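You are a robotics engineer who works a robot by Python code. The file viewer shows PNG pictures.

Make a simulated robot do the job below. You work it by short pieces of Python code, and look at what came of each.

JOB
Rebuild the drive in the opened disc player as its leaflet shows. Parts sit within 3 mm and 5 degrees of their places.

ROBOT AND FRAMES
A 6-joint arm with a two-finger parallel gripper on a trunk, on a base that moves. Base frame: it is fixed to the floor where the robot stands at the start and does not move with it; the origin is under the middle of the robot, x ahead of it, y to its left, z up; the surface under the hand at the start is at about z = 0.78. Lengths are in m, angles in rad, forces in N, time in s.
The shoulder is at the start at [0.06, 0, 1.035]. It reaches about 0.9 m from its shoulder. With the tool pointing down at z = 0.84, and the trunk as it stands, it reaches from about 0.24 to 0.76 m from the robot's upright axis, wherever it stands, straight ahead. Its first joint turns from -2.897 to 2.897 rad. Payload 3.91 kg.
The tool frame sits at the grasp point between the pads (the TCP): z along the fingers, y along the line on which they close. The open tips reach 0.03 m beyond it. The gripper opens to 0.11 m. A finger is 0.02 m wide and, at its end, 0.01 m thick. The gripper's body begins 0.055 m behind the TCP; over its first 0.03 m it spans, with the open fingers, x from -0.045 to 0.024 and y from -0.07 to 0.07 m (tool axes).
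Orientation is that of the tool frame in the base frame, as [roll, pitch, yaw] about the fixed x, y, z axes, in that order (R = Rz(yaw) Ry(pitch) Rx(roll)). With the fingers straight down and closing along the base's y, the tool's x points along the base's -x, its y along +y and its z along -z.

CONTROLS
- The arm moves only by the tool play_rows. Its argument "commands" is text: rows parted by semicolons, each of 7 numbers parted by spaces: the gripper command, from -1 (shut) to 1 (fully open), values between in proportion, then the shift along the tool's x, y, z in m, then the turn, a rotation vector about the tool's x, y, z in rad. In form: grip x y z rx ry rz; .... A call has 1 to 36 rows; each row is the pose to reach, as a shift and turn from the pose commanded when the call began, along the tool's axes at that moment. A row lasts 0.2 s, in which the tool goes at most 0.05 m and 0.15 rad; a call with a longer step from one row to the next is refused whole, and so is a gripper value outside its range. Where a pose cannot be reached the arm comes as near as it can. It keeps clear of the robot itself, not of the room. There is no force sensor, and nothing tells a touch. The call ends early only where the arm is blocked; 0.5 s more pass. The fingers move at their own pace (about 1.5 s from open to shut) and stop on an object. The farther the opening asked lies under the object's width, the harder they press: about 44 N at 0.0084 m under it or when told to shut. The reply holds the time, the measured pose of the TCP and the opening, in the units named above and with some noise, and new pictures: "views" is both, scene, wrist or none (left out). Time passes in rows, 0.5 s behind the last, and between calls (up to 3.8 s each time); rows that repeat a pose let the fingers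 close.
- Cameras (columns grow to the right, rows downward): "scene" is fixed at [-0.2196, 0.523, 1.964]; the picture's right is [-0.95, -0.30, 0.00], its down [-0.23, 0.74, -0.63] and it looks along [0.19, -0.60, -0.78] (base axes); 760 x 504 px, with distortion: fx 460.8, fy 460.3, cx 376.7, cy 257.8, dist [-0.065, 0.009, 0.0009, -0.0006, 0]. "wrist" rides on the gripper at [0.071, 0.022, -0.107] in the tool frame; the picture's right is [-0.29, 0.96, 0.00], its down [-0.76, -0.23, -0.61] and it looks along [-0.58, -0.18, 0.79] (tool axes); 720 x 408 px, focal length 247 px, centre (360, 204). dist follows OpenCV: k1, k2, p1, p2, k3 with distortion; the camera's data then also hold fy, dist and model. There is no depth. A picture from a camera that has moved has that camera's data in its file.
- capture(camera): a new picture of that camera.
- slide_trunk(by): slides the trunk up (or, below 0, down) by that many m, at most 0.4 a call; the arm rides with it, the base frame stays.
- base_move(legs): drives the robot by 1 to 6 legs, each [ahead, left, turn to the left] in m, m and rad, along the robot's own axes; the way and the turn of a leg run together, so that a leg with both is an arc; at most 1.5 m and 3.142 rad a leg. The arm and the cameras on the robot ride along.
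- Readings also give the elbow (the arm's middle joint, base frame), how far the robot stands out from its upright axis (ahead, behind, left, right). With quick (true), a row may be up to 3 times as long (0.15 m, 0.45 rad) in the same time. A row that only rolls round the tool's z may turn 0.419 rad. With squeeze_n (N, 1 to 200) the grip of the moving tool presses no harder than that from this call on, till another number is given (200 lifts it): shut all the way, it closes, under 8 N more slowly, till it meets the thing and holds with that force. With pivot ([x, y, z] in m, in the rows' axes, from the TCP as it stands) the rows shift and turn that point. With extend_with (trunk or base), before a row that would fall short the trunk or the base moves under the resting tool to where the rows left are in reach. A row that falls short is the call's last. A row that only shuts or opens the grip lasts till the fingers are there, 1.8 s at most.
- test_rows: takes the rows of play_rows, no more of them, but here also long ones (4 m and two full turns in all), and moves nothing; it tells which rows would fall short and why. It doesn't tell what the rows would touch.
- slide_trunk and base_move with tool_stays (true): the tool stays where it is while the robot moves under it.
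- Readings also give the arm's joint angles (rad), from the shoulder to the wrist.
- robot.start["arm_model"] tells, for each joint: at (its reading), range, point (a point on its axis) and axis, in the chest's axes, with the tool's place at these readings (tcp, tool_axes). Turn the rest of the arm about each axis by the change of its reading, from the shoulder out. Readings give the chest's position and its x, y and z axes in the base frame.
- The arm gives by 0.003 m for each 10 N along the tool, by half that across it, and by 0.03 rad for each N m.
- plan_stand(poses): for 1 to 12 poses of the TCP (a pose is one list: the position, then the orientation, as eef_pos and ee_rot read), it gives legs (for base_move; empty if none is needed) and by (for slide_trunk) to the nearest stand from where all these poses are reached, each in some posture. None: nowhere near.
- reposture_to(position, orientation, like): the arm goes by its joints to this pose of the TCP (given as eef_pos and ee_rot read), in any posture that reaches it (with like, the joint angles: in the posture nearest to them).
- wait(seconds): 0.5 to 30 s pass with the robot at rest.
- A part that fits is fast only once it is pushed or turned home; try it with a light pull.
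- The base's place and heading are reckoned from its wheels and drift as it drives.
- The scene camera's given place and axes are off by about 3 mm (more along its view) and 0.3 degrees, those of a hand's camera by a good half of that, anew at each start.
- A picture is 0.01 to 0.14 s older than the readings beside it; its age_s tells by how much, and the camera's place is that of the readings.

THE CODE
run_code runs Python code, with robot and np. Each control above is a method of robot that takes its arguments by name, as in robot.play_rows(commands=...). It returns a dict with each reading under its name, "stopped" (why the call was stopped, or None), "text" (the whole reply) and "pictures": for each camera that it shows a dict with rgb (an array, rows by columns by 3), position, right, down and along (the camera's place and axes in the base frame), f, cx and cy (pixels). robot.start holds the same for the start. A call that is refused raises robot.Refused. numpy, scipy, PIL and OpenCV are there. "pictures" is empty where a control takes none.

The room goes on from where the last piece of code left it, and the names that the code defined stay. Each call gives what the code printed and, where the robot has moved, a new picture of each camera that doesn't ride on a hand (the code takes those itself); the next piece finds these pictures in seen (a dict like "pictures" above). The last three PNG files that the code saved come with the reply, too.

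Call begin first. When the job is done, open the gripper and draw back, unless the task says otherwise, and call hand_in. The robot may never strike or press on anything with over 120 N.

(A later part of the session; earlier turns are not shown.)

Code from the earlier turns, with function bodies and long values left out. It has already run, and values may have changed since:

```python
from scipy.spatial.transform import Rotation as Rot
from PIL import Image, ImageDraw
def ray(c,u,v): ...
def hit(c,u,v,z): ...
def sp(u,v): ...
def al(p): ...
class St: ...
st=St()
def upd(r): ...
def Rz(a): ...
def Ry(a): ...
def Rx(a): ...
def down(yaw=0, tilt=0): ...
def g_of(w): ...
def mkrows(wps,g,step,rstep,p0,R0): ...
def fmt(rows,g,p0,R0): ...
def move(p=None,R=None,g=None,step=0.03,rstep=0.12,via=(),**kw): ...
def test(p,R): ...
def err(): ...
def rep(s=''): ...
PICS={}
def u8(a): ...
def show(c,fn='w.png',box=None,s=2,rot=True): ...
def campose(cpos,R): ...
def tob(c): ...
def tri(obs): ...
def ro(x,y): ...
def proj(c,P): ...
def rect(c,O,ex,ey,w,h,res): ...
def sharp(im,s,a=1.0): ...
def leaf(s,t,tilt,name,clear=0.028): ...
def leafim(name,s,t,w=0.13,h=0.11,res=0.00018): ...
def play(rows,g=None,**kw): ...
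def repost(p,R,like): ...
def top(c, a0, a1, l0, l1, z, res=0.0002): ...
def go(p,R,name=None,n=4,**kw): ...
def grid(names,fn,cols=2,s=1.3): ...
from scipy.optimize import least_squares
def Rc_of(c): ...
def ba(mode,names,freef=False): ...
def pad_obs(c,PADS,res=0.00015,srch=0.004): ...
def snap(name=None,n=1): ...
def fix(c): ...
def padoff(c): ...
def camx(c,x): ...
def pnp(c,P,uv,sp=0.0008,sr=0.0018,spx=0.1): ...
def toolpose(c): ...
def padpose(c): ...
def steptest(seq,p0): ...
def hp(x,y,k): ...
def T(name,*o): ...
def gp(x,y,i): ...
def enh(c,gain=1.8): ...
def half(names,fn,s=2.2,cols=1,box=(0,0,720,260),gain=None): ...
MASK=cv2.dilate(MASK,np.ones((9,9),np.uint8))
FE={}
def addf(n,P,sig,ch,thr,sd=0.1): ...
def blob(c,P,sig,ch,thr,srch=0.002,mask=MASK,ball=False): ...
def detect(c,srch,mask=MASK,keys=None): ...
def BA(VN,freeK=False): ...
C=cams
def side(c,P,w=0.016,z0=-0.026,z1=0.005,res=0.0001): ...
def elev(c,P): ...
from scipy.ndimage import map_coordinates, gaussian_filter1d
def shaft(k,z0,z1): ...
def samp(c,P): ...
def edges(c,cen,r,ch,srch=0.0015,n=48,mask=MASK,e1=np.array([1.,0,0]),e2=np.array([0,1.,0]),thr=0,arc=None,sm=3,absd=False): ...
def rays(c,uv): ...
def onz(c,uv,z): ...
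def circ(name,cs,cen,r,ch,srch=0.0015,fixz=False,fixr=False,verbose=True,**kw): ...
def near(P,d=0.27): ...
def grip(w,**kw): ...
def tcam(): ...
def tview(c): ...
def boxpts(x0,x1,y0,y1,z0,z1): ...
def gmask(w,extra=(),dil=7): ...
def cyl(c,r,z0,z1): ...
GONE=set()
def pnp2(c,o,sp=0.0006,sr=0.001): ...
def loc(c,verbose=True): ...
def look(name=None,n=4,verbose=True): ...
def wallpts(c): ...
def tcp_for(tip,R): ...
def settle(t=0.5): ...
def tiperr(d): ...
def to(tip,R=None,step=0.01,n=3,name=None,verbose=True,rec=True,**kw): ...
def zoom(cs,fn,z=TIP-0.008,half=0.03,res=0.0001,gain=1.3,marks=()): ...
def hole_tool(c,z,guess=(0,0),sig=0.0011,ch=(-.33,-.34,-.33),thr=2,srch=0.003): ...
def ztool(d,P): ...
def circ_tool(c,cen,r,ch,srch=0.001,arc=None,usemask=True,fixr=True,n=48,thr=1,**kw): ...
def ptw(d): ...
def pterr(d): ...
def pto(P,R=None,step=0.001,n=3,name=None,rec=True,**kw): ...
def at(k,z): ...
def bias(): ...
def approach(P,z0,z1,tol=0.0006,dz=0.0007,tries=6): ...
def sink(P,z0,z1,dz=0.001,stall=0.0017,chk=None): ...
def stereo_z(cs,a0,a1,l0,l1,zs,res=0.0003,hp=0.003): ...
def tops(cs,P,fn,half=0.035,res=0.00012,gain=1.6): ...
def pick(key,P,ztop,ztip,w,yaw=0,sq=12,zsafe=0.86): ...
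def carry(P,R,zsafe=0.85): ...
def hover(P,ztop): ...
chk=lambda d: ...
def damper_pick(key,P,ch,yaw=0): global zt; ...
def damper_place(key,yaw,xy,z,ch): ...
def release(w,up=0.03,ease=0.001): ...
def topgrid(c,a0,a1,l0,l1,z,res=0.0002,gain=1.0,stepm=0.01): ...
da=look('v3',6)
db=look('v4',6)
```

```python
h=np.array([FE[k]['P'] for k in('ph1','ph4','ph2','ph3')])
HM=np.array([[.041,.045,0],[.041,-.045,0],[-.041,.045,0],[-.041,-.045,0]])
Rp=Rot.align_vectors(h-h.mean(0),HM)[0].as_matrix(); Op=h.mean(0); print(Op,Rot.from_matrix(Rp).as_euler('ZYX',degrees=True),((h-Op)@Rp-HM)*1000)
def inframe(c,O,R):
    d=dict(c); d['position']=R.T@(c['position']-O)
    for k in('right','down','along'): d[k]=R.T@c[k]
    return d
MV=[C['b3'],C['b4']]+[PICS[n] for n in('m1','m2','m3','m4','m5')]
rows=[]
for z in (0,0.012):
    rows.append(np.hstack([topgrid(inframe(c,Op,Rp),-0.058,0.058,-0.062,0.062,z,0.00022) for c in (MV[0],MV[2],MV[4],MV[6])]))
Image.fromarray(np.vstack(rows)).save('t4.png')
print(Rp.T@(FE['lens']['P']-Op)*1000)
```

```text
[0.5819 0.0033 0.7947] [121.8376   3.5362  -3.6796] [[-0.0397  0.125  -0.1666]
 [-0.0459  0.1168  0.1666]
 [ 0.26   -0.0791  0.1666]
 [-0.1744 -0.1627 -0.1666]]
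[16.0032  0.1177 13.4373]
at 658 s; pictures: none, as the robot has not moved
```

View /workdir/runs/start0/h1.png

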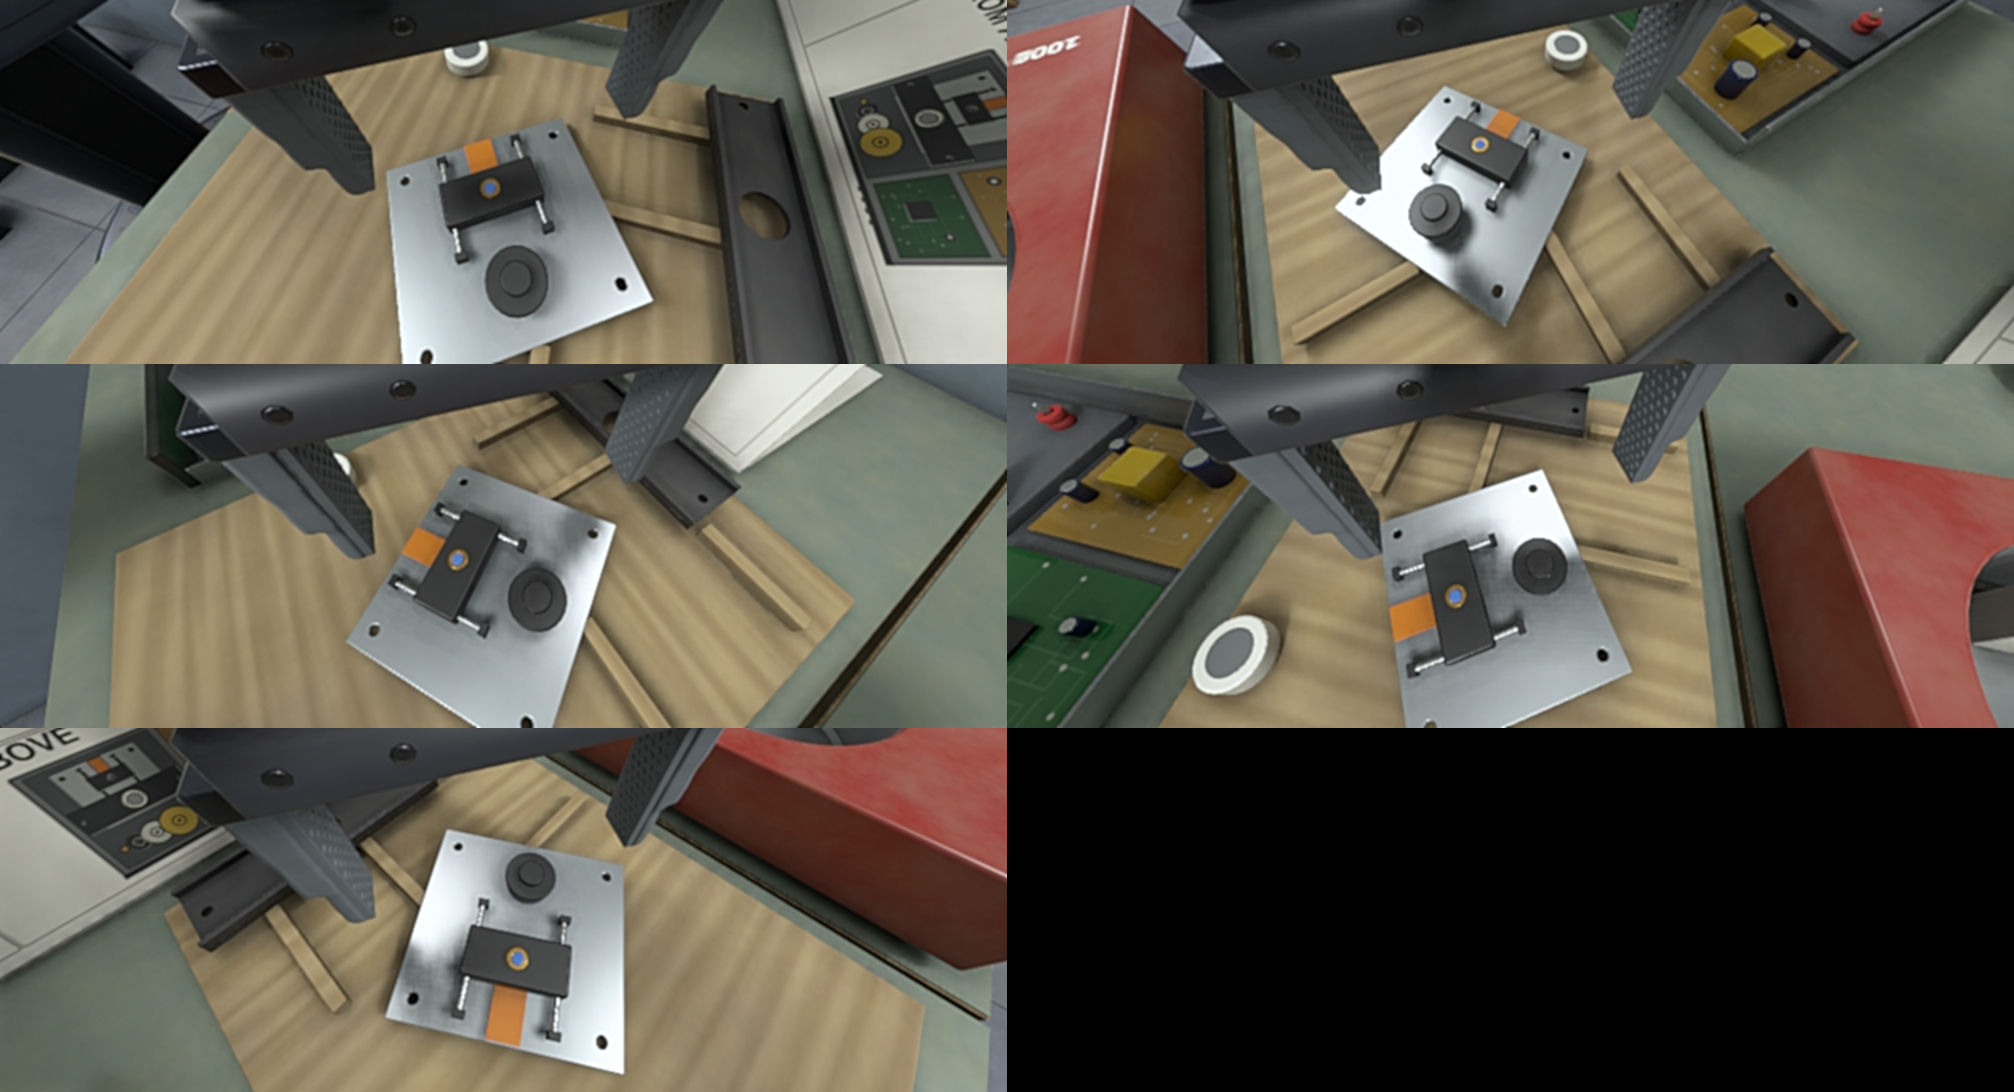

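View /workdir/runs/start0/t4.png

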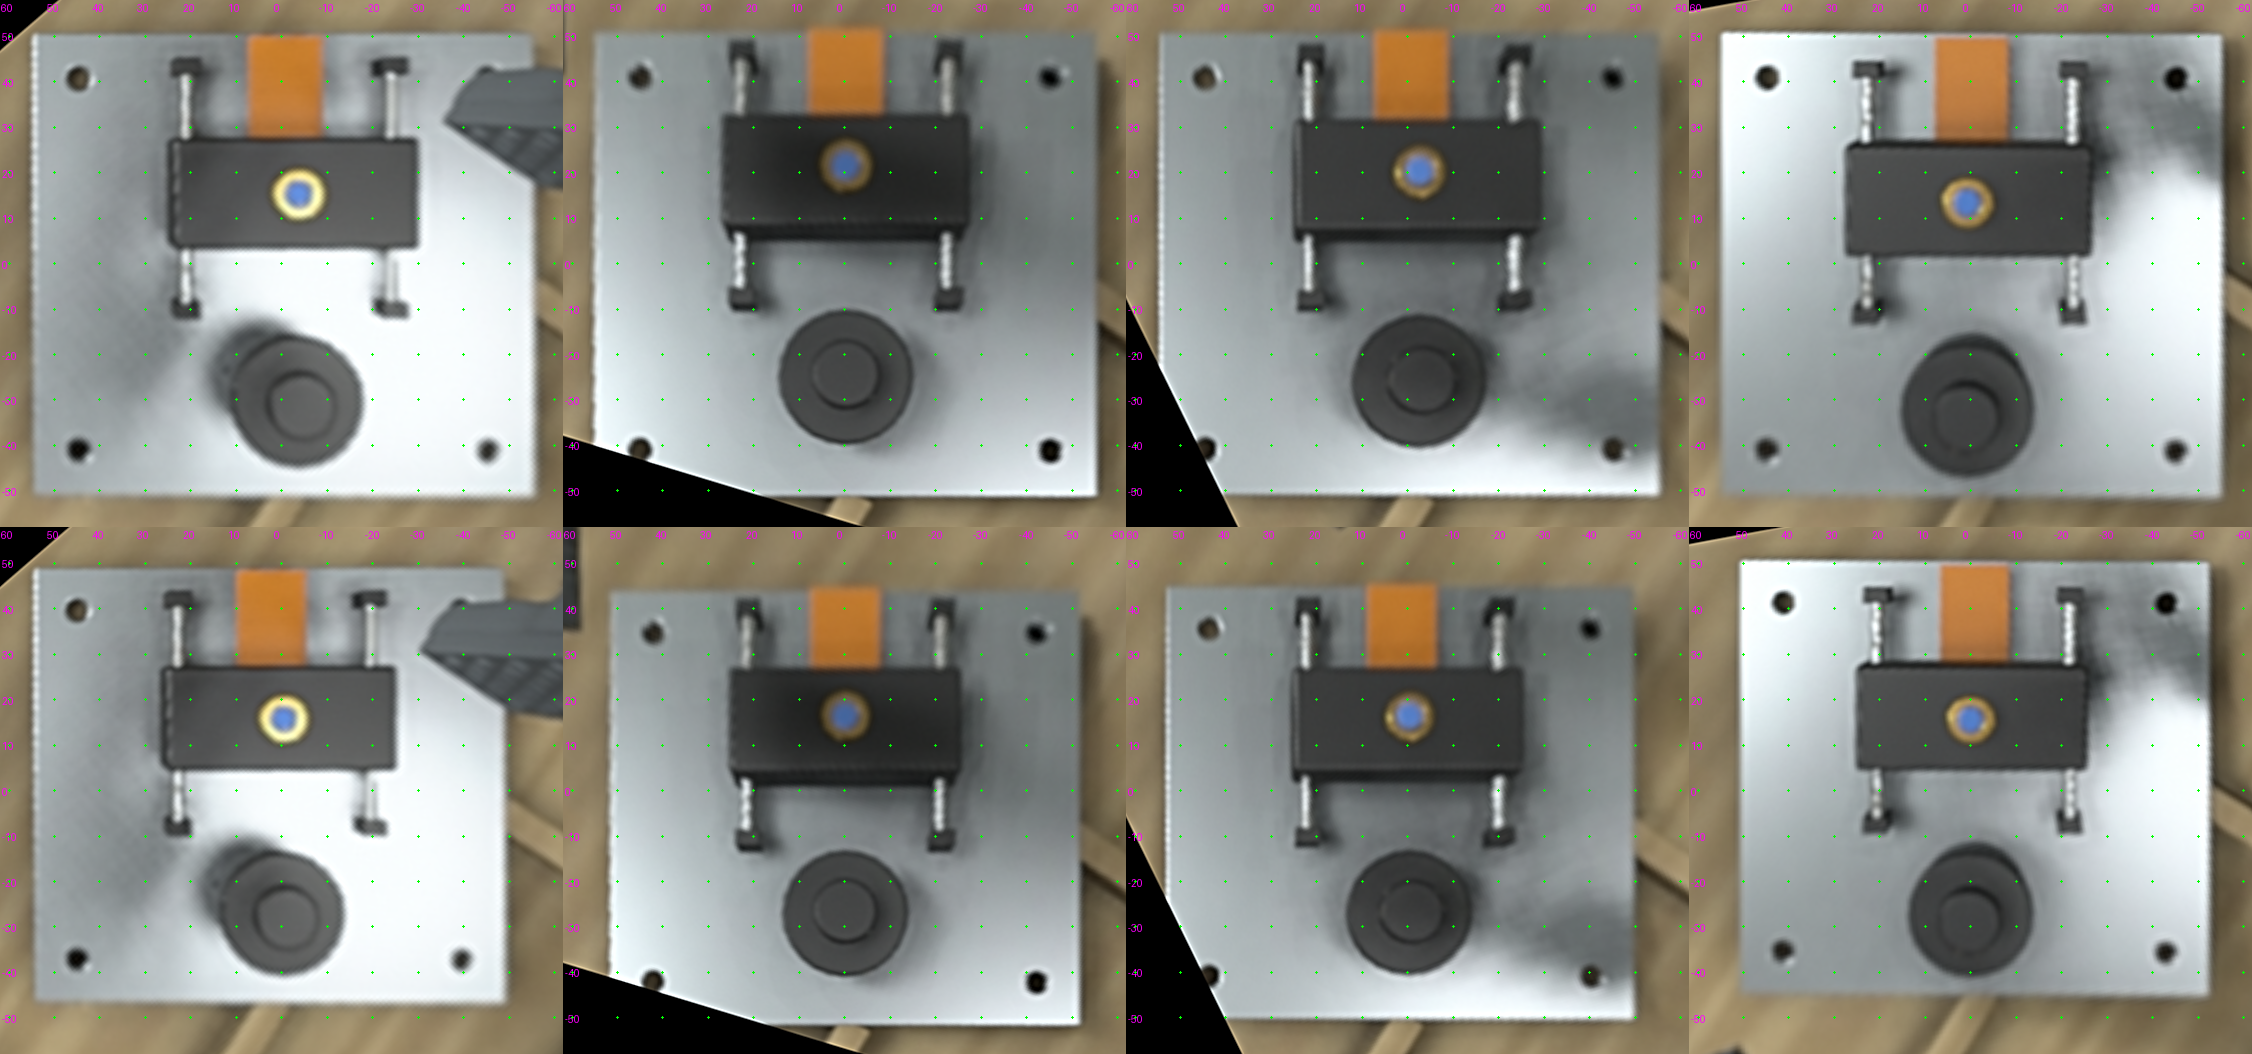

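```python
Rg=Rp@down(0); nrm=Rp[:,2]; Pg=Op+Rp@np.array([0.016,0,0.003])
print(test(tcp_for(Pg,Rg),Rg))
move([0.58,0.01,0.89],down(45)); move(tcp_for(Pg+nrm*0.05,Rg),Rg,g=g_of(0.064))
st.bh=[]; st.held=[]
to(Pg+nrm*0.03,step=0.01,rec=False); st.bh=[tiperr(st.c)*0.5]
for s in (0.02,0.013,0.005): to(Pg+nrm*s,step=0.002)
d0=to(Pg,step=0.001)
for i in range(4):
    if np.abs(d0['tip']-Pg).max()<0.0007: break
    d0=to(Pg,step=0.001)
print(d0['res'])
print('plate in tool',d0['vR'].T@(Op-d0['vp'])*1000,np.degrees(Rot.from_matrix(d0['vR'].T@Rp@down(0)).as_rotvec()))
show(d0,'w3.png')
```

```text
every row is in reach
to [570.6  17.5 826.6] miss [ 0.07 -2.04 -0.49] n 3 sig [0.1  0.12 0.3 ] rot [-0.19  0.15  0.08] w 0.0646
to [571.5  17.3 816.7] miss [ 0.17 -0.28 -0.49] n 3 sig [0.1  0.11 0.28] rot [-0.14  0.17  0.12] w 0.0646
to [572.1  17.2 809.7] miss [-0.22  0.48  0.75] n 3 sig [0.1  0.14 0.29] rot [-0.09  0.08  0.08] w 0.0646
to [572.8  17.  801.7] miss [ 0.59 -0.07 -1.17] n 3 sig [0.11 0.1  0.26] rot [-0.22  0.16 -0.01] w 0.0646
to [573.2  16.9 796.7] miss [-0.19 -0.03  0.34] n 3 sig [0.09 0.1  0.25] rot [-0.17  0.2  -0.  ] w 0.0646
{'ph2': np.float64(0.35), 'ph3': np.float64(0.6), 'lens': np.float64(0.23)}
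plate in tool [16.0518 -0.1634 32.7702] [ 0.2602 -0.0407  0.0171]
at 672 s; pictures: scene, w3.png
```

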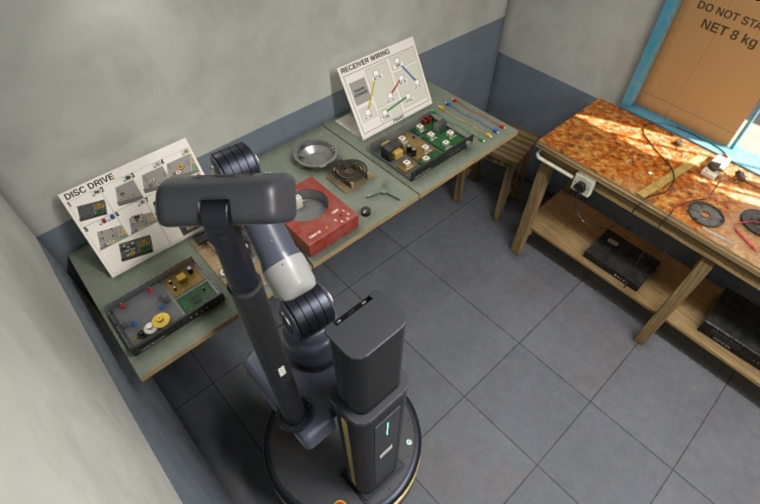

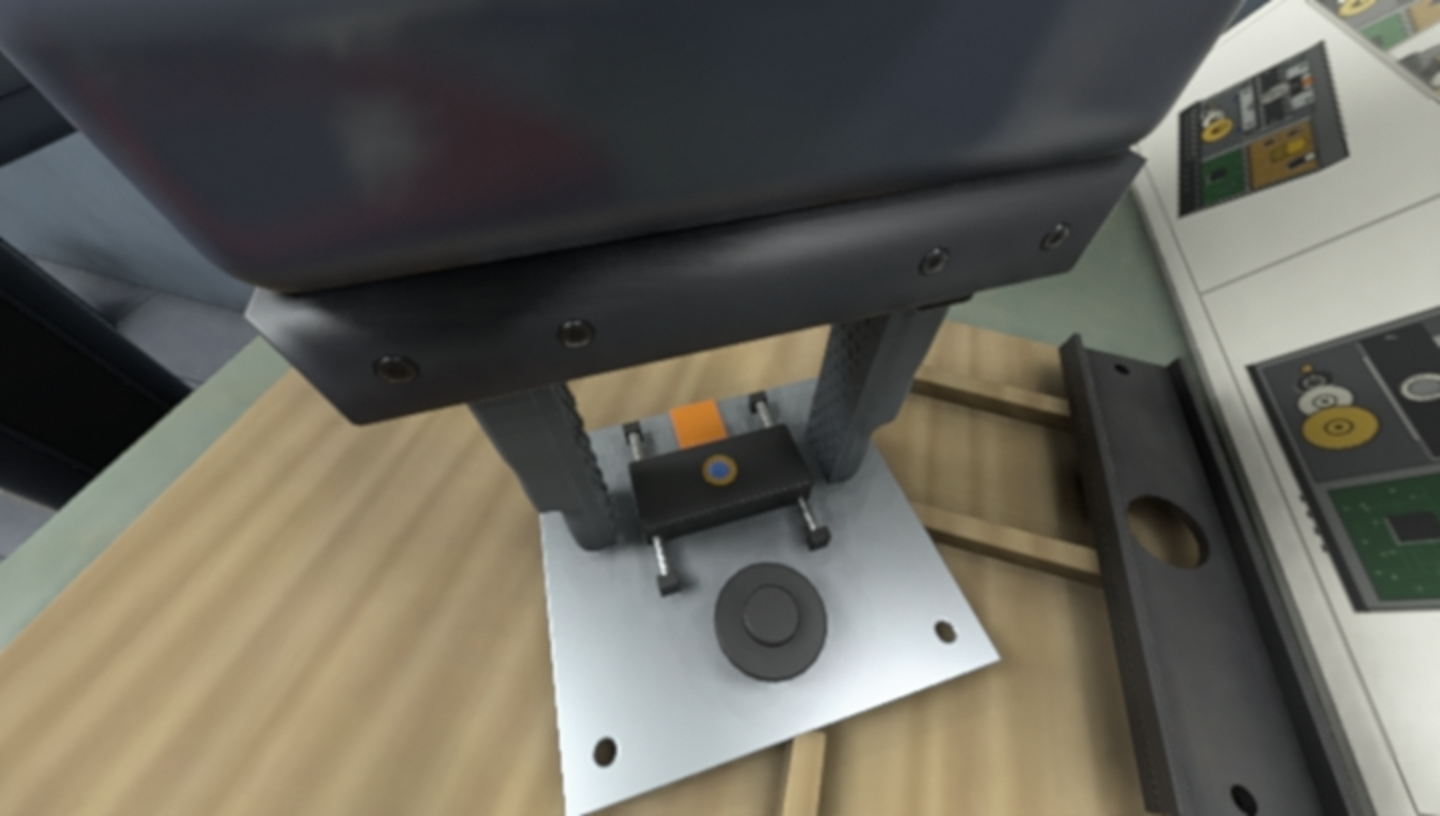

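```python
def line(p,q,n,nn):
    p,q=np.array(p,float)/1000,np.array(q,float)/1000; t=(q-p)/np.linalg.norm(q-p)
    return [(p+(q-p)*(i+.5)/n,np.array(nn,float),t) for i in range(n)]
def ring(c,r,n,a0=0,a1=360):
    c=np.array(c,float)/1000
    return [(c+r/1000*np.array([np.cos(a),np.sin(a),0]),np.array([np.cos(a),np.sin(a),0]),np.array([-np.sin(a),np.cos(a),0])*min(1,r/8)) for a in np.radians(a0+(a1-a0)*(np.arange(n)+.5)/n)]
def fit_rigid(cs,model,O,R,groups=None,srch=0.002,iters=4,sp=0.003,sr=0.03,thr=6,masks=None,verbose=True,sm=3):
    O0,R0=O.copy(),R.copy()
    Pm=np.array([m[0] for m in model]);Nm=np.array([m[1] for m in model]);Tm=np.array([m[2] for m in model])
    gi=np.full(len(model),-1) if groups is None else np.array(groups); ng=gi.max()+1; off=np.zeros(ng+1)
    for it in range(iters):
        sr_=srch if it==0 else min(srch,0.001); rr=np.arange(-sr_-0.0008,sr_+0.00081,0.0001); obs=[]
        for ci,c in enumerate(cs):
            P=(Pm+Nm*off[gi][:,None])[:,None,None]+Tm[:,None,None]*np.linspace(-.001,.001,5)[None,:,None,None]+Nm[:,None,None]*rr[None,None,:,None]
            Pw=O+P@R.T; v,uv=samp(c,Pw); v=v.mean(1); uv=uv[:,2]
            g=np.linalg.norm(gaussian_filter1d(v,sm,axis=1,order=1),axis=-1)*10
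            m=masks[ci] if masks else None
            for i in range(len(model)):
                j=8+g[i,8:-8].argmax(); u=uv[i,j]
                if j in(8,len(rr)-9) or g[i,j]<thr or not(4<u[0]<715 and 4<u[1]<403) or (m is not None and m[int(u[1]),int(u[0])]): continue
                s=0.5*(g[i,j-1]-g[i,j+1])/(g[i,j-1]-2*g[i,j]+g[i,j+1]); Q=Pw[i,2,j]+R@Nm[i]*s*0.0001
                obs.append((i,c['position'],Q-c['position']))
        I=np.array([o[0] for o in obs]);Cc=np.array([o[1] for o in obs]);Dd=np.array([o[2] for o in obs])
        def f(x):
            Rn=R0@Rot.from_rotvec(x[3:6]).as_matrix(); c_=(Cc-O0-x[:3])@Rn; d_=Dd@Rn
            Q=c_+d_*((Pm[I,2]-c_[:,2])/d_[:,2])[:,None]; o=np.r_[x[6:],0]
            r=(((Q-Pm[I])*Nm[I]).sum(1)-o[gi[I]])/0.0001
            return np.r_[np.sign(r)*np.sqrt(2.25*np.log1p(r*r/2.25)),x[:3]/sp,x[3:6]/sr,x[6:]/0.001]
        s=least_squares(f,np.r_[O-O0,Rot.from_matrix(R0.T@R).as_rotvec(),off[:-1]],x_scale=1e-3)
        O=O0+s.x[:3]; R=R0@Rot.from_rotvec(s.x[3:6]).as_matrix(); off=np.r_[s.x[6:],0]
    sg=np.sqrt(np.diag(np.linalg.inv(s.jac.T@s.jac)))
    if verbose: print('O',(O*1000).round(2),'+-',(sg[:3]*1000).round(2),'rot+-',np.degrees(sg[3:6]).round(2),'n',len(I),'mad',(np.median(abs(s.fun[:len(I)]))*0.1).round(3),'off',(off[:-1]*1000).round(2))
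    return O,R,off
PM=[];PG=[]
def addm(Mo,Gr,l,g): Mo+=l; Gr+=[g]*len(l)
addm(PM,PG,line((-49,55,0),(49,55,0),24,(0,1,0))+line((-49,-55,0),(49,-55,0),24,(0,-1,0)),0)
addm(PM,PG,line((-51,-53,0),(-51,53,0),24,(-1,0,0))+line((51,-53,0),(51,-27,0),6,(1,0,0))+line((51,27,0),(51,53,0),6,(1,0,0))+line((51,-18,0),(51,-10,0),2,(1,0,0))+line((51,10,0),(51,18,0),2,(1,0,0)),0)
for hh in HM: addm(PM,PG,ring(hh*1000,2.6,10),1)
addm(PM,PG,ring((-27,0,12),13.5,24),2)
addm(PM,PG,ring((16,0,13.4),5.2,16),3)
O_,R_,off=fit_rigid(MV,PM,Op,Rp,PG,masks=[MASK]*len(MV)); print(Rot.from_matrix(R_).as_euler('ZYX',degrees=True))
def inhand(d,O,R,model=PM,groups=PG,**kw):
    O,R,off=fit_rigid([tview(d)],model,O,R,groups,masks=[gmask(d['w'],(),5)],**kw)
    print('    rot in tool',np.degrees(Rot.from_matrix(R@down(0)).as_rotvec()).round(2)); return O,R
print('by map',d0['vR'].T@(O_-d0['vp'])*1000,np.degrees(Rot.from_matrix(d0['vR'].T@R_@down(0)).as_rotvec()))
Oh,Rh=inhand(d0,d0['vR'].T@(Op-d0['vp']),d0['vR'].T@Rp)
for k in('ph1','ph2','ph3','ph4','lens'): GONE.add(k)
grip(0.0,squeeze_n=25); print(st.w); d1=look(n=6); Oh,Rh=inhand(d1,Oh,Rh)
move(st.cp+nrm*0.008,step=0.001); move(st.cp+[0,0,0.025],step=0.004); d2=look(n=6); print(st.w); Oh,Rh=inhand(d2,Oh,Rh)
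show(d2,'w3.png')
```

```text
O [581.95   3.36 794.84] +- [0.01 0.01 0.02] rot+- [0.02 0.02 0.01] n 1042 mad 0.115 off [-0.   -0.32  0.28 -0.29]
[121.8211   3.599   -3.9453]
by map [16.0414 -0.2101 32.6612] [0.5248 0.0231 0.0296]
O [16.   -0.29 32.56] +- [0.03 0.02 0.08] rot+- [0.05 0.04 0.03] n 125 mad 0.058 off [-0.05  0.06  0.39 -0.22]
    rot in tool [0.29 0.26 0.16]
0.0514
loc n 0 med None tip [571.56  16.46 798.58] sig [0. 0. 0.] tip-cmd [-1.41 -1.47  1.19] rot [-0.1   0.18 -0.05]
O [15.72  0.3  33.18] +- [0.03 0.02 0.08] rot+- [0.05 0.05 0.02] n 126 mad 0.06 off [-0.04  0.05  0.38 -0.19]
    rot in tool [0.26 0.21 0.06]
loc n 0 med None tip [570.61  16.47 829.96] sig [0. 0. 0.] tip-cmd [-1.66 -1.61 -0.4 ] rot [-0.02  0.13  0.13]
0.0514
O [15.74  0.32 33.13] +- [0.03 0.02 0.08] rot+- [0.05 0.05 0.03] n 126 mad 0.059 off [-0.05  0.2   0.37 -0.19]
    rot in tool [0.25 0.28 0.04]
at 678 s; pictures: scene, w3.png
```

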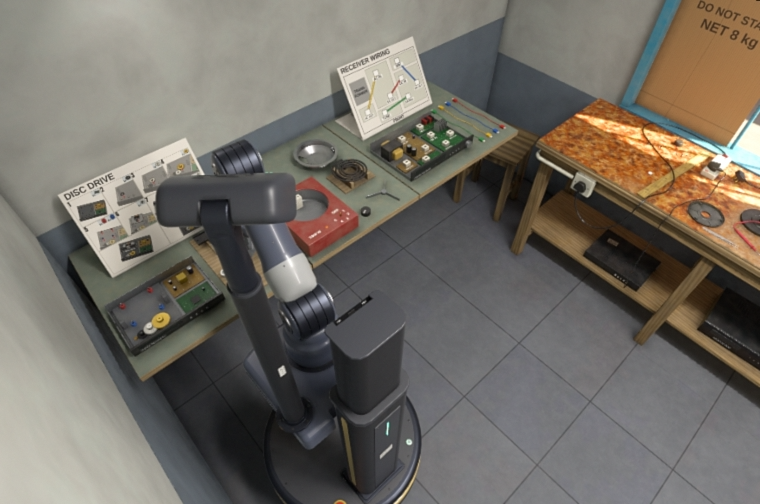

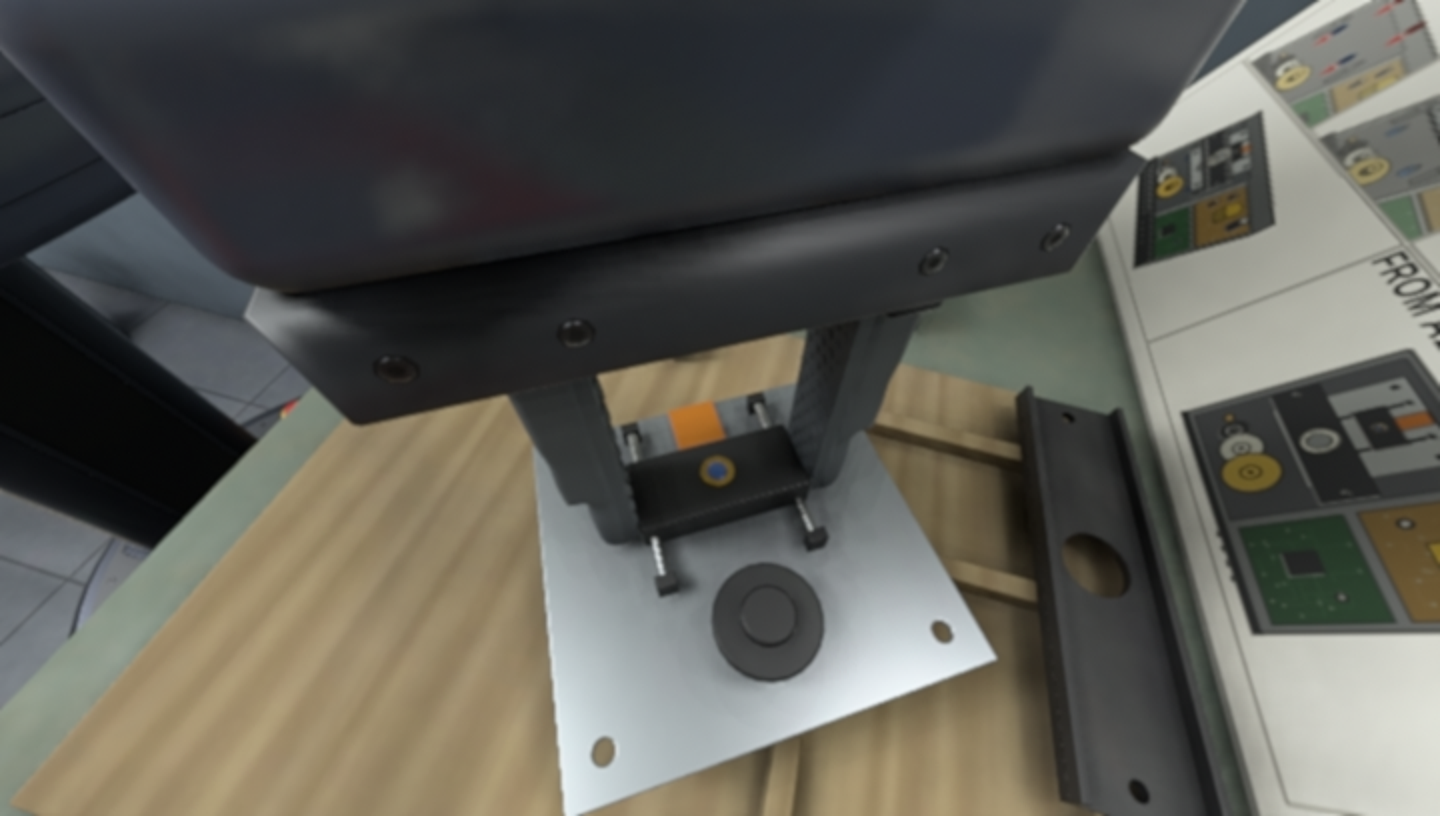

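```python
pins=np.array([FE[k]['P'] for k in('dBL','dBR','dFL','dFR')]); Pc=pins.mean(0)
Rt_=Rot.align_vectors(np.r_[(pins-Pc)*[1,1,0],[[0,0,1]]],np.r_[HM,[[0,0,1]]])[0]; yawP=Rt_.as_euler('ZYX',degrees=True)[0]; print(Pc,yawP,((pins-Pc)@Rt_.as_matrix()-HM)*1000)
st.pt=Oh.copy(); st.held=[Oh+boxpts(-.052,.052,-.056,.056,-.003,0)@Rh.T,Oh+cyl((-.027,0),.014,0,.015)@Rh.T]
Rtar=Rz(yawP)@Rh.T
move(st.cp+[0,0,0.04],step=0.008)
move([0.58,0.03,0.90],down(60),step=0.01,rstep=0.08); move([0.59,0.10,0.90],Rtar,step=0.015,rstep=0.08)
carry(Pc,Rtar,0.862); Oh,Rh=inhand(st.c,Oh,Rh)
st.pt=Oh.copy()
def rotfix(Rwant,gain=1.0):
    d=st.c; e=Rot.from_matrix(Rwant@(d['vR']@Rh).T).as_rotvec(); print('   rot miss deg',np.degrees(-e).round(2))
    return Rot.from_rotvec(e*gain).as_matrix()@st.cR
pto([*Pc[:2],0.842],rotfix(Rz(yawP)),step=0.004,rec=False); st.bh=[pterr(st.c)*0.5]
pto([*Pc[:2],0.834],rotfix(Rz(yawP),0.6),step=0.002)
pto([*Pc[:2],0.829],rotfix(Rz(yawP),0.6)); pto([*Pc[:2],0.826],rotfix(Rz(yawP),0.5)); rotfix(Rz(yawP))
Oh,Rh=inhand(st.c,Oh,Rh); print(st.c['res']); show(st.c,'w3.png')
```

```text
[0.5801 0.3677 0.8166] 0.4192285012235278 [[ 0.0104 -0.0767 -0.0473]
 [ 0.0802  0.0788 -0.1593]
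 [-0.0085 -0.1036  0.0828]
 [-0.0821  0.1015  0.1238]]
pto [580.1 367.7 862. ] miss [-0.43 -3.24 -1.56] err [-0.43 -3.24 -1.56] n 17 sig [0.09 0.09 0.19] rot [0.21 0.28 0.05] w 0.0514
O [15.78  0.16 33.47] +- [0.03 0.02 0.08] rot+- [0.05 0.05 0.02] n 123 mad 0.048 off [ 0.1   0.03  0.17 -0.27]
    rot in tool [ 0.28 -0.07  0.06]
   rot miss deg [ 0.18 -0.07  0.02]
pto [580.1 367.7 842. ] miss [-0.73 -0.47 -0.48] err [-0.73 -0.47 -0.48] n 15 sig [0.08 0.08 0.18] rot [0.45 0.21 0.05] w 0.0514
   rot miss deg [ 0.24 -0.06  0.01]
pto [580.1 367.7 834. ] miss [ 0.95 -1.13  0.4 ] err [ 0.58 -1.37  0.15] n 14 sig [0.08 0.08 0.17] rot [0.   0.16 0.05] w 0.0514
   rot miss deg [-0.35 -0.08  0.  ]
pto [580.1 367.7 829. ] miss [-1.22 -0.79  0.09] err [-1.03 -1.69  0.08] n 16 sig [0.07 0.08 0.17] rot [-0.23  0.15  0.05] w 0.0514
   rot miss deg [-0.37 -0.05 -0.01]
pto [580.1 367.7 826. ] miss [-0.05  0.26 -0.36] err [-0.41 -1.   -0.33] n 14 sig [0.07 0.08 0.17] rot [0.21 0.21 0.04] w 0.0514
   rot miss deg [ 0.25  0.04 -0.01]
O [15.73  0.18 33.38] +- [0.03 0.02 0.08] rot+- [0.05 0.05 0.02] n 125 mad 0.057 off [ 0.17  0.05  0.21 -0.26]
    rot in tool [ 0.4  -0.24  0.04]
{'g0': np.float64(0.06), 'g1': np.float64(0.07), 'g2': np.float64(0.05), 'g3': np.float64(0.04), 'g4': np.float64(0.05), 'g5': np.float64(0.04), 'g6': np.float64(0.04), 'g9': np.float64(0.01), 'g11': np.float64(0.03), 'g12': np.float64(0.01), 'o1': np.float64(0.06), 'o3': np.float64(0.04), 'o4': np.float64(0.05), 'o6': np.float64(0.42)}
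at 697 s; pictures: scene, w3.png
```

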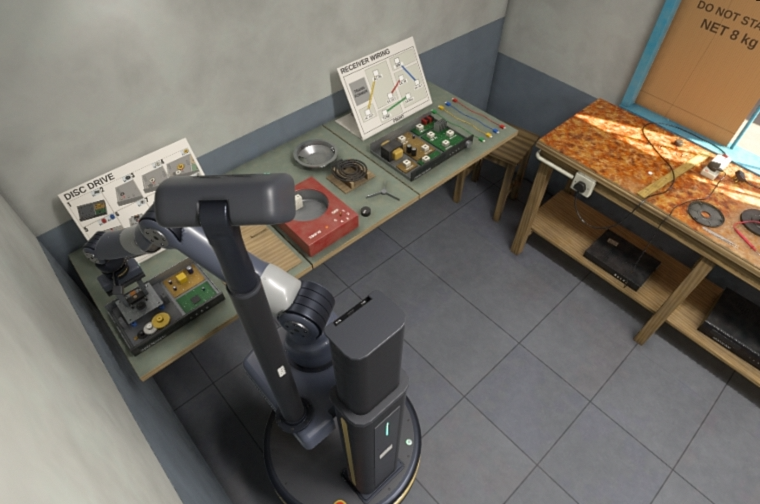

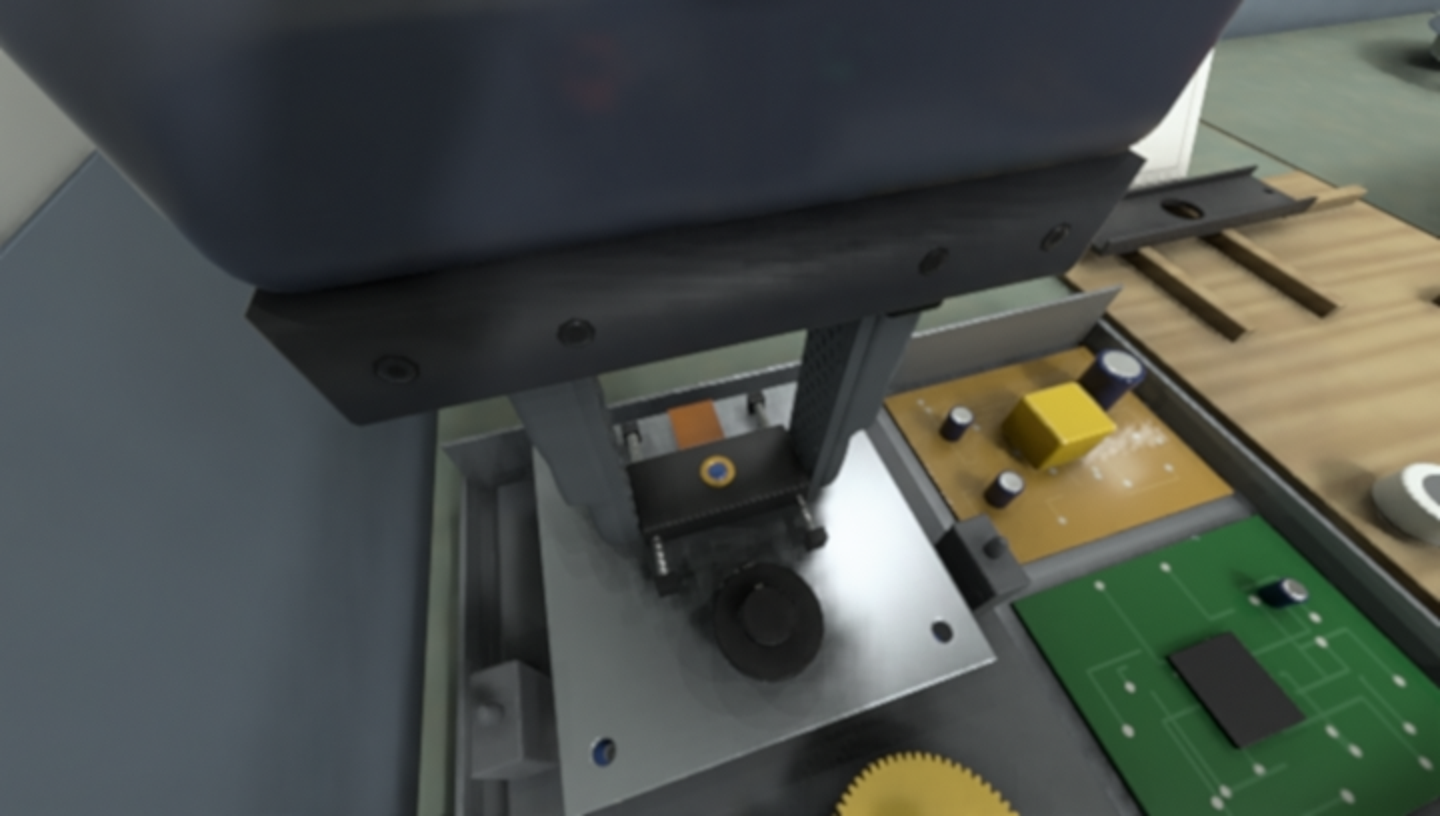

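```python
st.pt=Oh.copy()
approach(Pc,0.8240,0.8205,tol=0.0007)
ok=sink(Pc,0.8205,0.8135,stall=0.002); dm=st.c
inhand(st.c,Oh,Rh)
def pzoom(cs,fn,O,R,pts,half=0.012,res=0.00006,gain=1.3):
    Image.fromarray(np.vstack([np.hstack([u8(sharp(top(inframe(tview(c),O,R),p[0]-half,p[0]+half,p[1]-half,p[1]+half,0,res),0.0008/res,.8)*gain) for p in pts]) for c in cs])).save(fn)
pzoom([dm],'z5.png',Oh,Rh,HM[2:])
```

```text
pto [580.1 367.7 824. ] miss [-0.42 -1.11  0.33] err [-0.8  -2.27  0.22] n 14 sig [0.07 0.08 0.17] rot [0.26 0.18 0.04] w 0.0514
pto [580.1 367.7 823.3] miss [-0.47  0.43  0.85] err [-1.   -1.12  0.86] n 14 sig [0.07 0.08 0.17] rot [0.29 0.13 0.07] w 0.0514
pto [580.1 367.7 822.6] miss [-0.2   0.42 -0.06] err [-0.9  -0.99  0.24] n 14 sig [0.07 0.08 0.16] rot [0.25 0.15 0.04] w 0.0514
pto [580.1 367.7 821.9] miss [-0.47 -0.05 -0.08] err [-1.25 -1.36  0.22] n 13 sig [0.07 0.08 0.17] rot [0.26 0.17 0.05] w 0.0514
pto [580.1 367.7 821.2] miss [ 0.45 -0.7   0.01] err [-0.54 -2.03  0.29] n 12 sig [0.07 0.09 0.18] rot [0.22 0.17 0.04] w 0.0514
pto [580.1 367.7 821.2] miss [ 0.02  0.36 -0.68] err [-0.81 -1.19 -0.39] n 13 sig [0.07 0.08 0.16] rot [0.2  0.19 0.06] w 0.0514
pto [580.1 367.7 820.5] miss [0.05 0.32 0.01] err [-0.8  -1.14  0.09] n 13 sig [0.07 0.08 0.17] rot [0.19 0.2  0.06] w 0.0514
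pto [580.1 367.7 819.5] miss [ 0.42 -0.48 -0.45] err [-0.41 -1.8  -0.37] n 11 sig [0.08 0.08 0.18] rot [0.24 0.18 0.02] w 0.0514
pto [580.1 367.7 818.5] miss [ 0.72 -0.22 -0.17] err [-0.11 -1.53 -0.09] n 10 sig [0.08 0.09 0.18] rot [0.22 0.16 0.05] w 0.0514
pto [580.1 367.7 817.5] miss [ 0.61 -0.5  -0.46] err [-0.23 -1.81 -0.38] n 11 sig [0.08 0.09 0.18] rot [0.2  0.18 0.04] w 0.0514
pto [580.1 367.7 816.5] miss [ 0.04 -0.64 -0.54] err [-0.79 -1.95 -0.46] n 11 sig [0.07 0.08 0.17] rot [0.34 0.14 0.01] w 0.0514
pto [580.1 367.7 815.5] miss [ 0.04 -0.65  0.45] err [-0.79 -1.96  0.53] n 12 sig [0.07 0.08 0.17] rot [0.34 0.14 0.01] w 0.0514
pto [580.1 367.7 814.5] miss [ 0.22 -0.56 -0.03] err [-0.62 -1.88  0.05] n 10 sig [0.07 0.09 0.18] rot [0.22 0.17 0.02] w 0.0514
pto [580.1 367.7 813.5] miss [-0.17 -0.52  0.76] err [-1.   -1.83  0.84] n 12 sig [0.07 0.08 0.16] rot [0.31 0.14 0.02] w 0.0514
O [15.64  0.17 33.55] +- [0.03 0.02 0.09] rot+- [0.05 0.05 0.02] n 119 mad 0.046 off [ 0.27  0.09  0.26 -0.28]
    rot in tool [ 0.37 -0.15  0.07]
at 711 s; pictures: scene, z5.png
```

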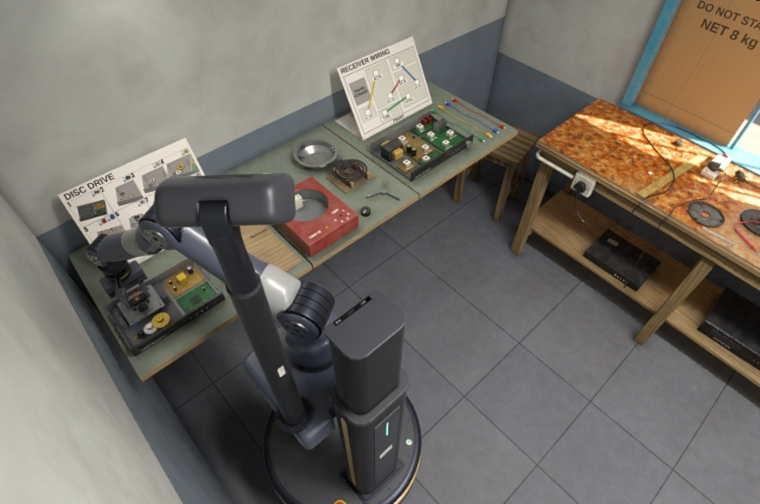

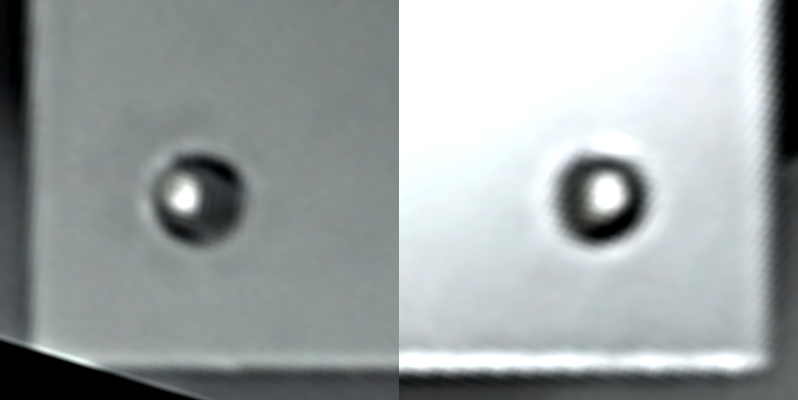

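```python
st.bh=st.bh[-3:]+[np.array([-0.8,-1.7,0.1])/1000]*2
ok=sink(Pc,0.8135,0.806,stall=0.0024)
inhand(st.c,Oh,Rh); print(ptw(st.c))
```

```text
pto [580.1 367.7 812.5] miss [ 0.01 -0.65  0.43] err [-0.77 -2.22  0.49] n 12 sig [0.07 0.08 0.16] rot [ 0.29  0.19 -0.  ] w 0.0514
pto [580.1 367.7 811.5] miss [ 0.37 -0.46  0.72] err [-0.41 -2.03  0.78] n 10 sig [0.07 0.09 0.18] rot [0.26 0.18 0.05] w 0.0514
pto [580.1 367.7 810.5] miss [-0.13 -0.6   0.48] err [-0.91 -2.16  0.53] n 12 sig [0.07 0.08 0.16] rot [ 0.36  0.22 -0.  ] w 0.0514
pto [580.1 367.7 809.5] miss [-0.14 -0.58  1.47] err [-0.92 -2.15  1.52] n 12 sig [0.07 0.08 0.16] rot [0.36 0.23 0.  ] w 0.0514
pto [580.1 367.7 808.5] miss [ 0.07 -0.57  1.31] err [-0.71 -2.14  1.37] n 12 sig [0.07 0.08 0.16] rot [ 0.14  0.16 -0.02] w 0.0514
pto [580.1 367.7 807.5] miss [ 0.09 -0.57  2.31] err [-0.69 -2.13  2.36] n 12 sig [0.07 0.08 0.16] rot [ 0.13  0.16 -0.02] w 0.0514
pto [580.1 367.7 806.5] miss [ 0.09 -0.5   3.29] err [-0.69 -2.06  3.35] n 12 sig [0.07 0.08 0.16] rot [ 0.12  0.15 -0.02] w 0.0514
STALL
O [15.69  0.16 33.47] +- [0.03 0.02 0.09] rot+- [0.05 0.05 0.02] n 123 mad 0.047 off [ 0.23  0.16  0.22 -0.27]
    rot in tool [ 0.35 -0.14  0.08]
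[0.5802 0.3672 0.8098]
at 717 s; pictures: scene
```

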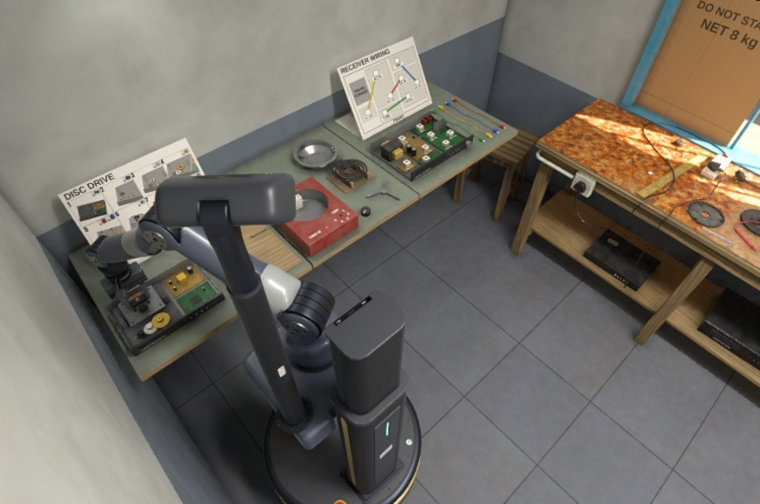

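```python
release(0.06,0.05,0.003); grip(0.11)
for k in ('dFL','dFR','dBL','dBR'): GONE.add(k)
QV=[]
for n,p,y in (('q1',[0.58,0.36,0.885],0),('q2',[0.53,0.37,0.88],0),('q3',[0.56,0.38,0.88],50),('q4',[0.55,0.30,0.88],90),('q5',[0.55,0.34,0.88],140),('q6',[0.53,0.36,0.885],180),('q7',[0.56,0.33,0.88],70),('q8',[0.55,0.29,0.88],-50)):
    go(p,down(y)); QV.append(look(n,8))
OP,RP,off=fit_rigid(QV,PM,np.array([*Pc[:2],0.8098]),Rz(yawP),PG,masks=[MASK]*len(QV)); print(Rot.from_matrix(RP).as_euler('ZYX',degrees=True))
Oq=np.array([*Pc[:2],0]); Rq=Rz(yawP)
def ortho(c,cen,z,half=0.018,res=0.00012):
    cc=inframe(c,Oq,Rq); im=sharp(top(cc,cen[0]-half,cen[0]+half,cen[1]-half,cen[1]+half,z,res),7,.8); im=u8((im-np.median(im))*3+110).copy(); n=im.shape[0]//2
    im[n,::5]=(0,255,0); im[::5,n]=(0,255,0); return im
AV=[C[n] for n in('c2','c3','c5','c8','c12','c13','c14','c15')]
rows=[np.hstack([ortho(c,(-0.027,s*0.069),0.8285) for c in vs[:7]]) for s in(1,-1) for vs in (QV,AV)]
Image.fromarray(np.vstack(rows)).save('t5.png')
```

```text
p [0.5797 0.3581 0.885 ] err mm [-0.28 -1.9   0.  ] deg [0.15 0.23 0.01] w 0.1097 q [-0.53  0.95  0.    1.1   0.    1.09  0.55] t 726.0
loc n 18 med 0.05 tip [580.09 357.94 855.89] sig [0.09 0.08 0.16] tip-cmd [ 0.09 -2.06  0.29] rot [ 0.23  0.21 -0.08]
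 p [0.5299 0.3696 0.877 ] err mm [-0.06 -0.45 -3.  ] deg [0.15 0.23 0.01] w 0.1097 q [-0.6   0.88  0.    1.26  0.    1.    0.61] t 727.2
loc n 18 med 0.08 tip [529.46 369.63 848.95] sig [0.07 0.06 0.15] tip-cmd [-0.54 -0.37 -1.65] rot [ 0.19  0.22 -0.07]
 p [0.5592 0.3788 0.8798] err mm [-0.81 -1.23 -0.2 ] deg [0.1  0.11 0.16] w 0.1097 q [-0.58  0.94  0.    1.13  0.    1.07 -0.28] t 729.7
loc n 7 med 0.13 tip [560.04 379.07 850.18] sig [0.07 0.07 0.13] tip-cmd [ 0.04 -0.93 -0.42] rot [0.14 0.21 0.07]
 p [0.5473 0.3006 0.8817] err mm [-2.69  0.59  1.7 ] deg [ 0.23  0.21 -0.19] w 0.1097 q [-0.47  0.83  0.    1.35  0.01  0.96 -1.09] t 732.0
loc n 7 med 0.03 tip [549.   300.63 852.  ] sig [0.07 0.07 0.15] tip-cmd [-1.    0.63  1.4 ] rot [ 0.33  0.14 -0.3 ]
 p [0.5487 0.3404 0.8809] err mm [-1.31  0.44  0.9 ] deg [-0.21  0.25 -0.  ] w 0.1097 q [-0.54  0.87  0.    1.26 -0.    1.01 -1.89] t 734.5
loc n 8 med 0.08 tip [550.26 339.38 851.31] sig [0.09 0.07 0.15] tip-cmd [ 0.26 -0.62  0.71] rot [-0.32  0.2   0.02]
 p [0.5288 0.3588 0.8835] err mm [-1.19 -1.19 -1.5 ] deg [-0.03  0.23  0.05] w 0.1097 q [-0.58  0.86  0.    1.28  0.    1.   -2.54] t 736.7
loc n 12 med 0.08 tip [531.89 359.19 855.  ] sig [0.09 0.08 0.14] tip-cmd [ 1.89 -0.81 -0.6 ] rot [-0.    0.16  0.  ]
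 p [0.5584 0.3272 0.8796] err mm [-1.61 -2.78 -0.4 ] deg [0.2  0.21 0.1 ] w 0.1097 q [-0.5   0.88  0.    1.26  0.01  1.   -0.71] t 740.9
loc n 3 med 0.16 tip [559.86 327.61 850.38] sig [0.16 0.08 0.42] tip-cmd [-0.14 -2.39 -0.22] rot [0.27 0.14 0.08]
 p [0.5482 0.2885 0.8798] err mm [-1.77 -1.49 -0.2 ] deg [-0.    0.27 -0.06] w 0.1097 q [-0.45  0.82  0.    1.37  0.    0.96  1.33] t 745.4
loc n 15 med 0.06 tip [549.09 288.18 850.87] sig [0.06 0.06 0.12] tip-cmd [-0.91 -1.82  0.27] rot [ 0.01  0.31 -0.04]
O [580.76 368.47 809.74] +- [0.01 0.01 0.02] rot+- [0.02 0.02 0.01] n 1020 mad 0.106 off [ 0.25  0.1   0.43 -0.18]
[ 0.3432 -0.1344  0.0347]
at 745 s; pictures: scene
```

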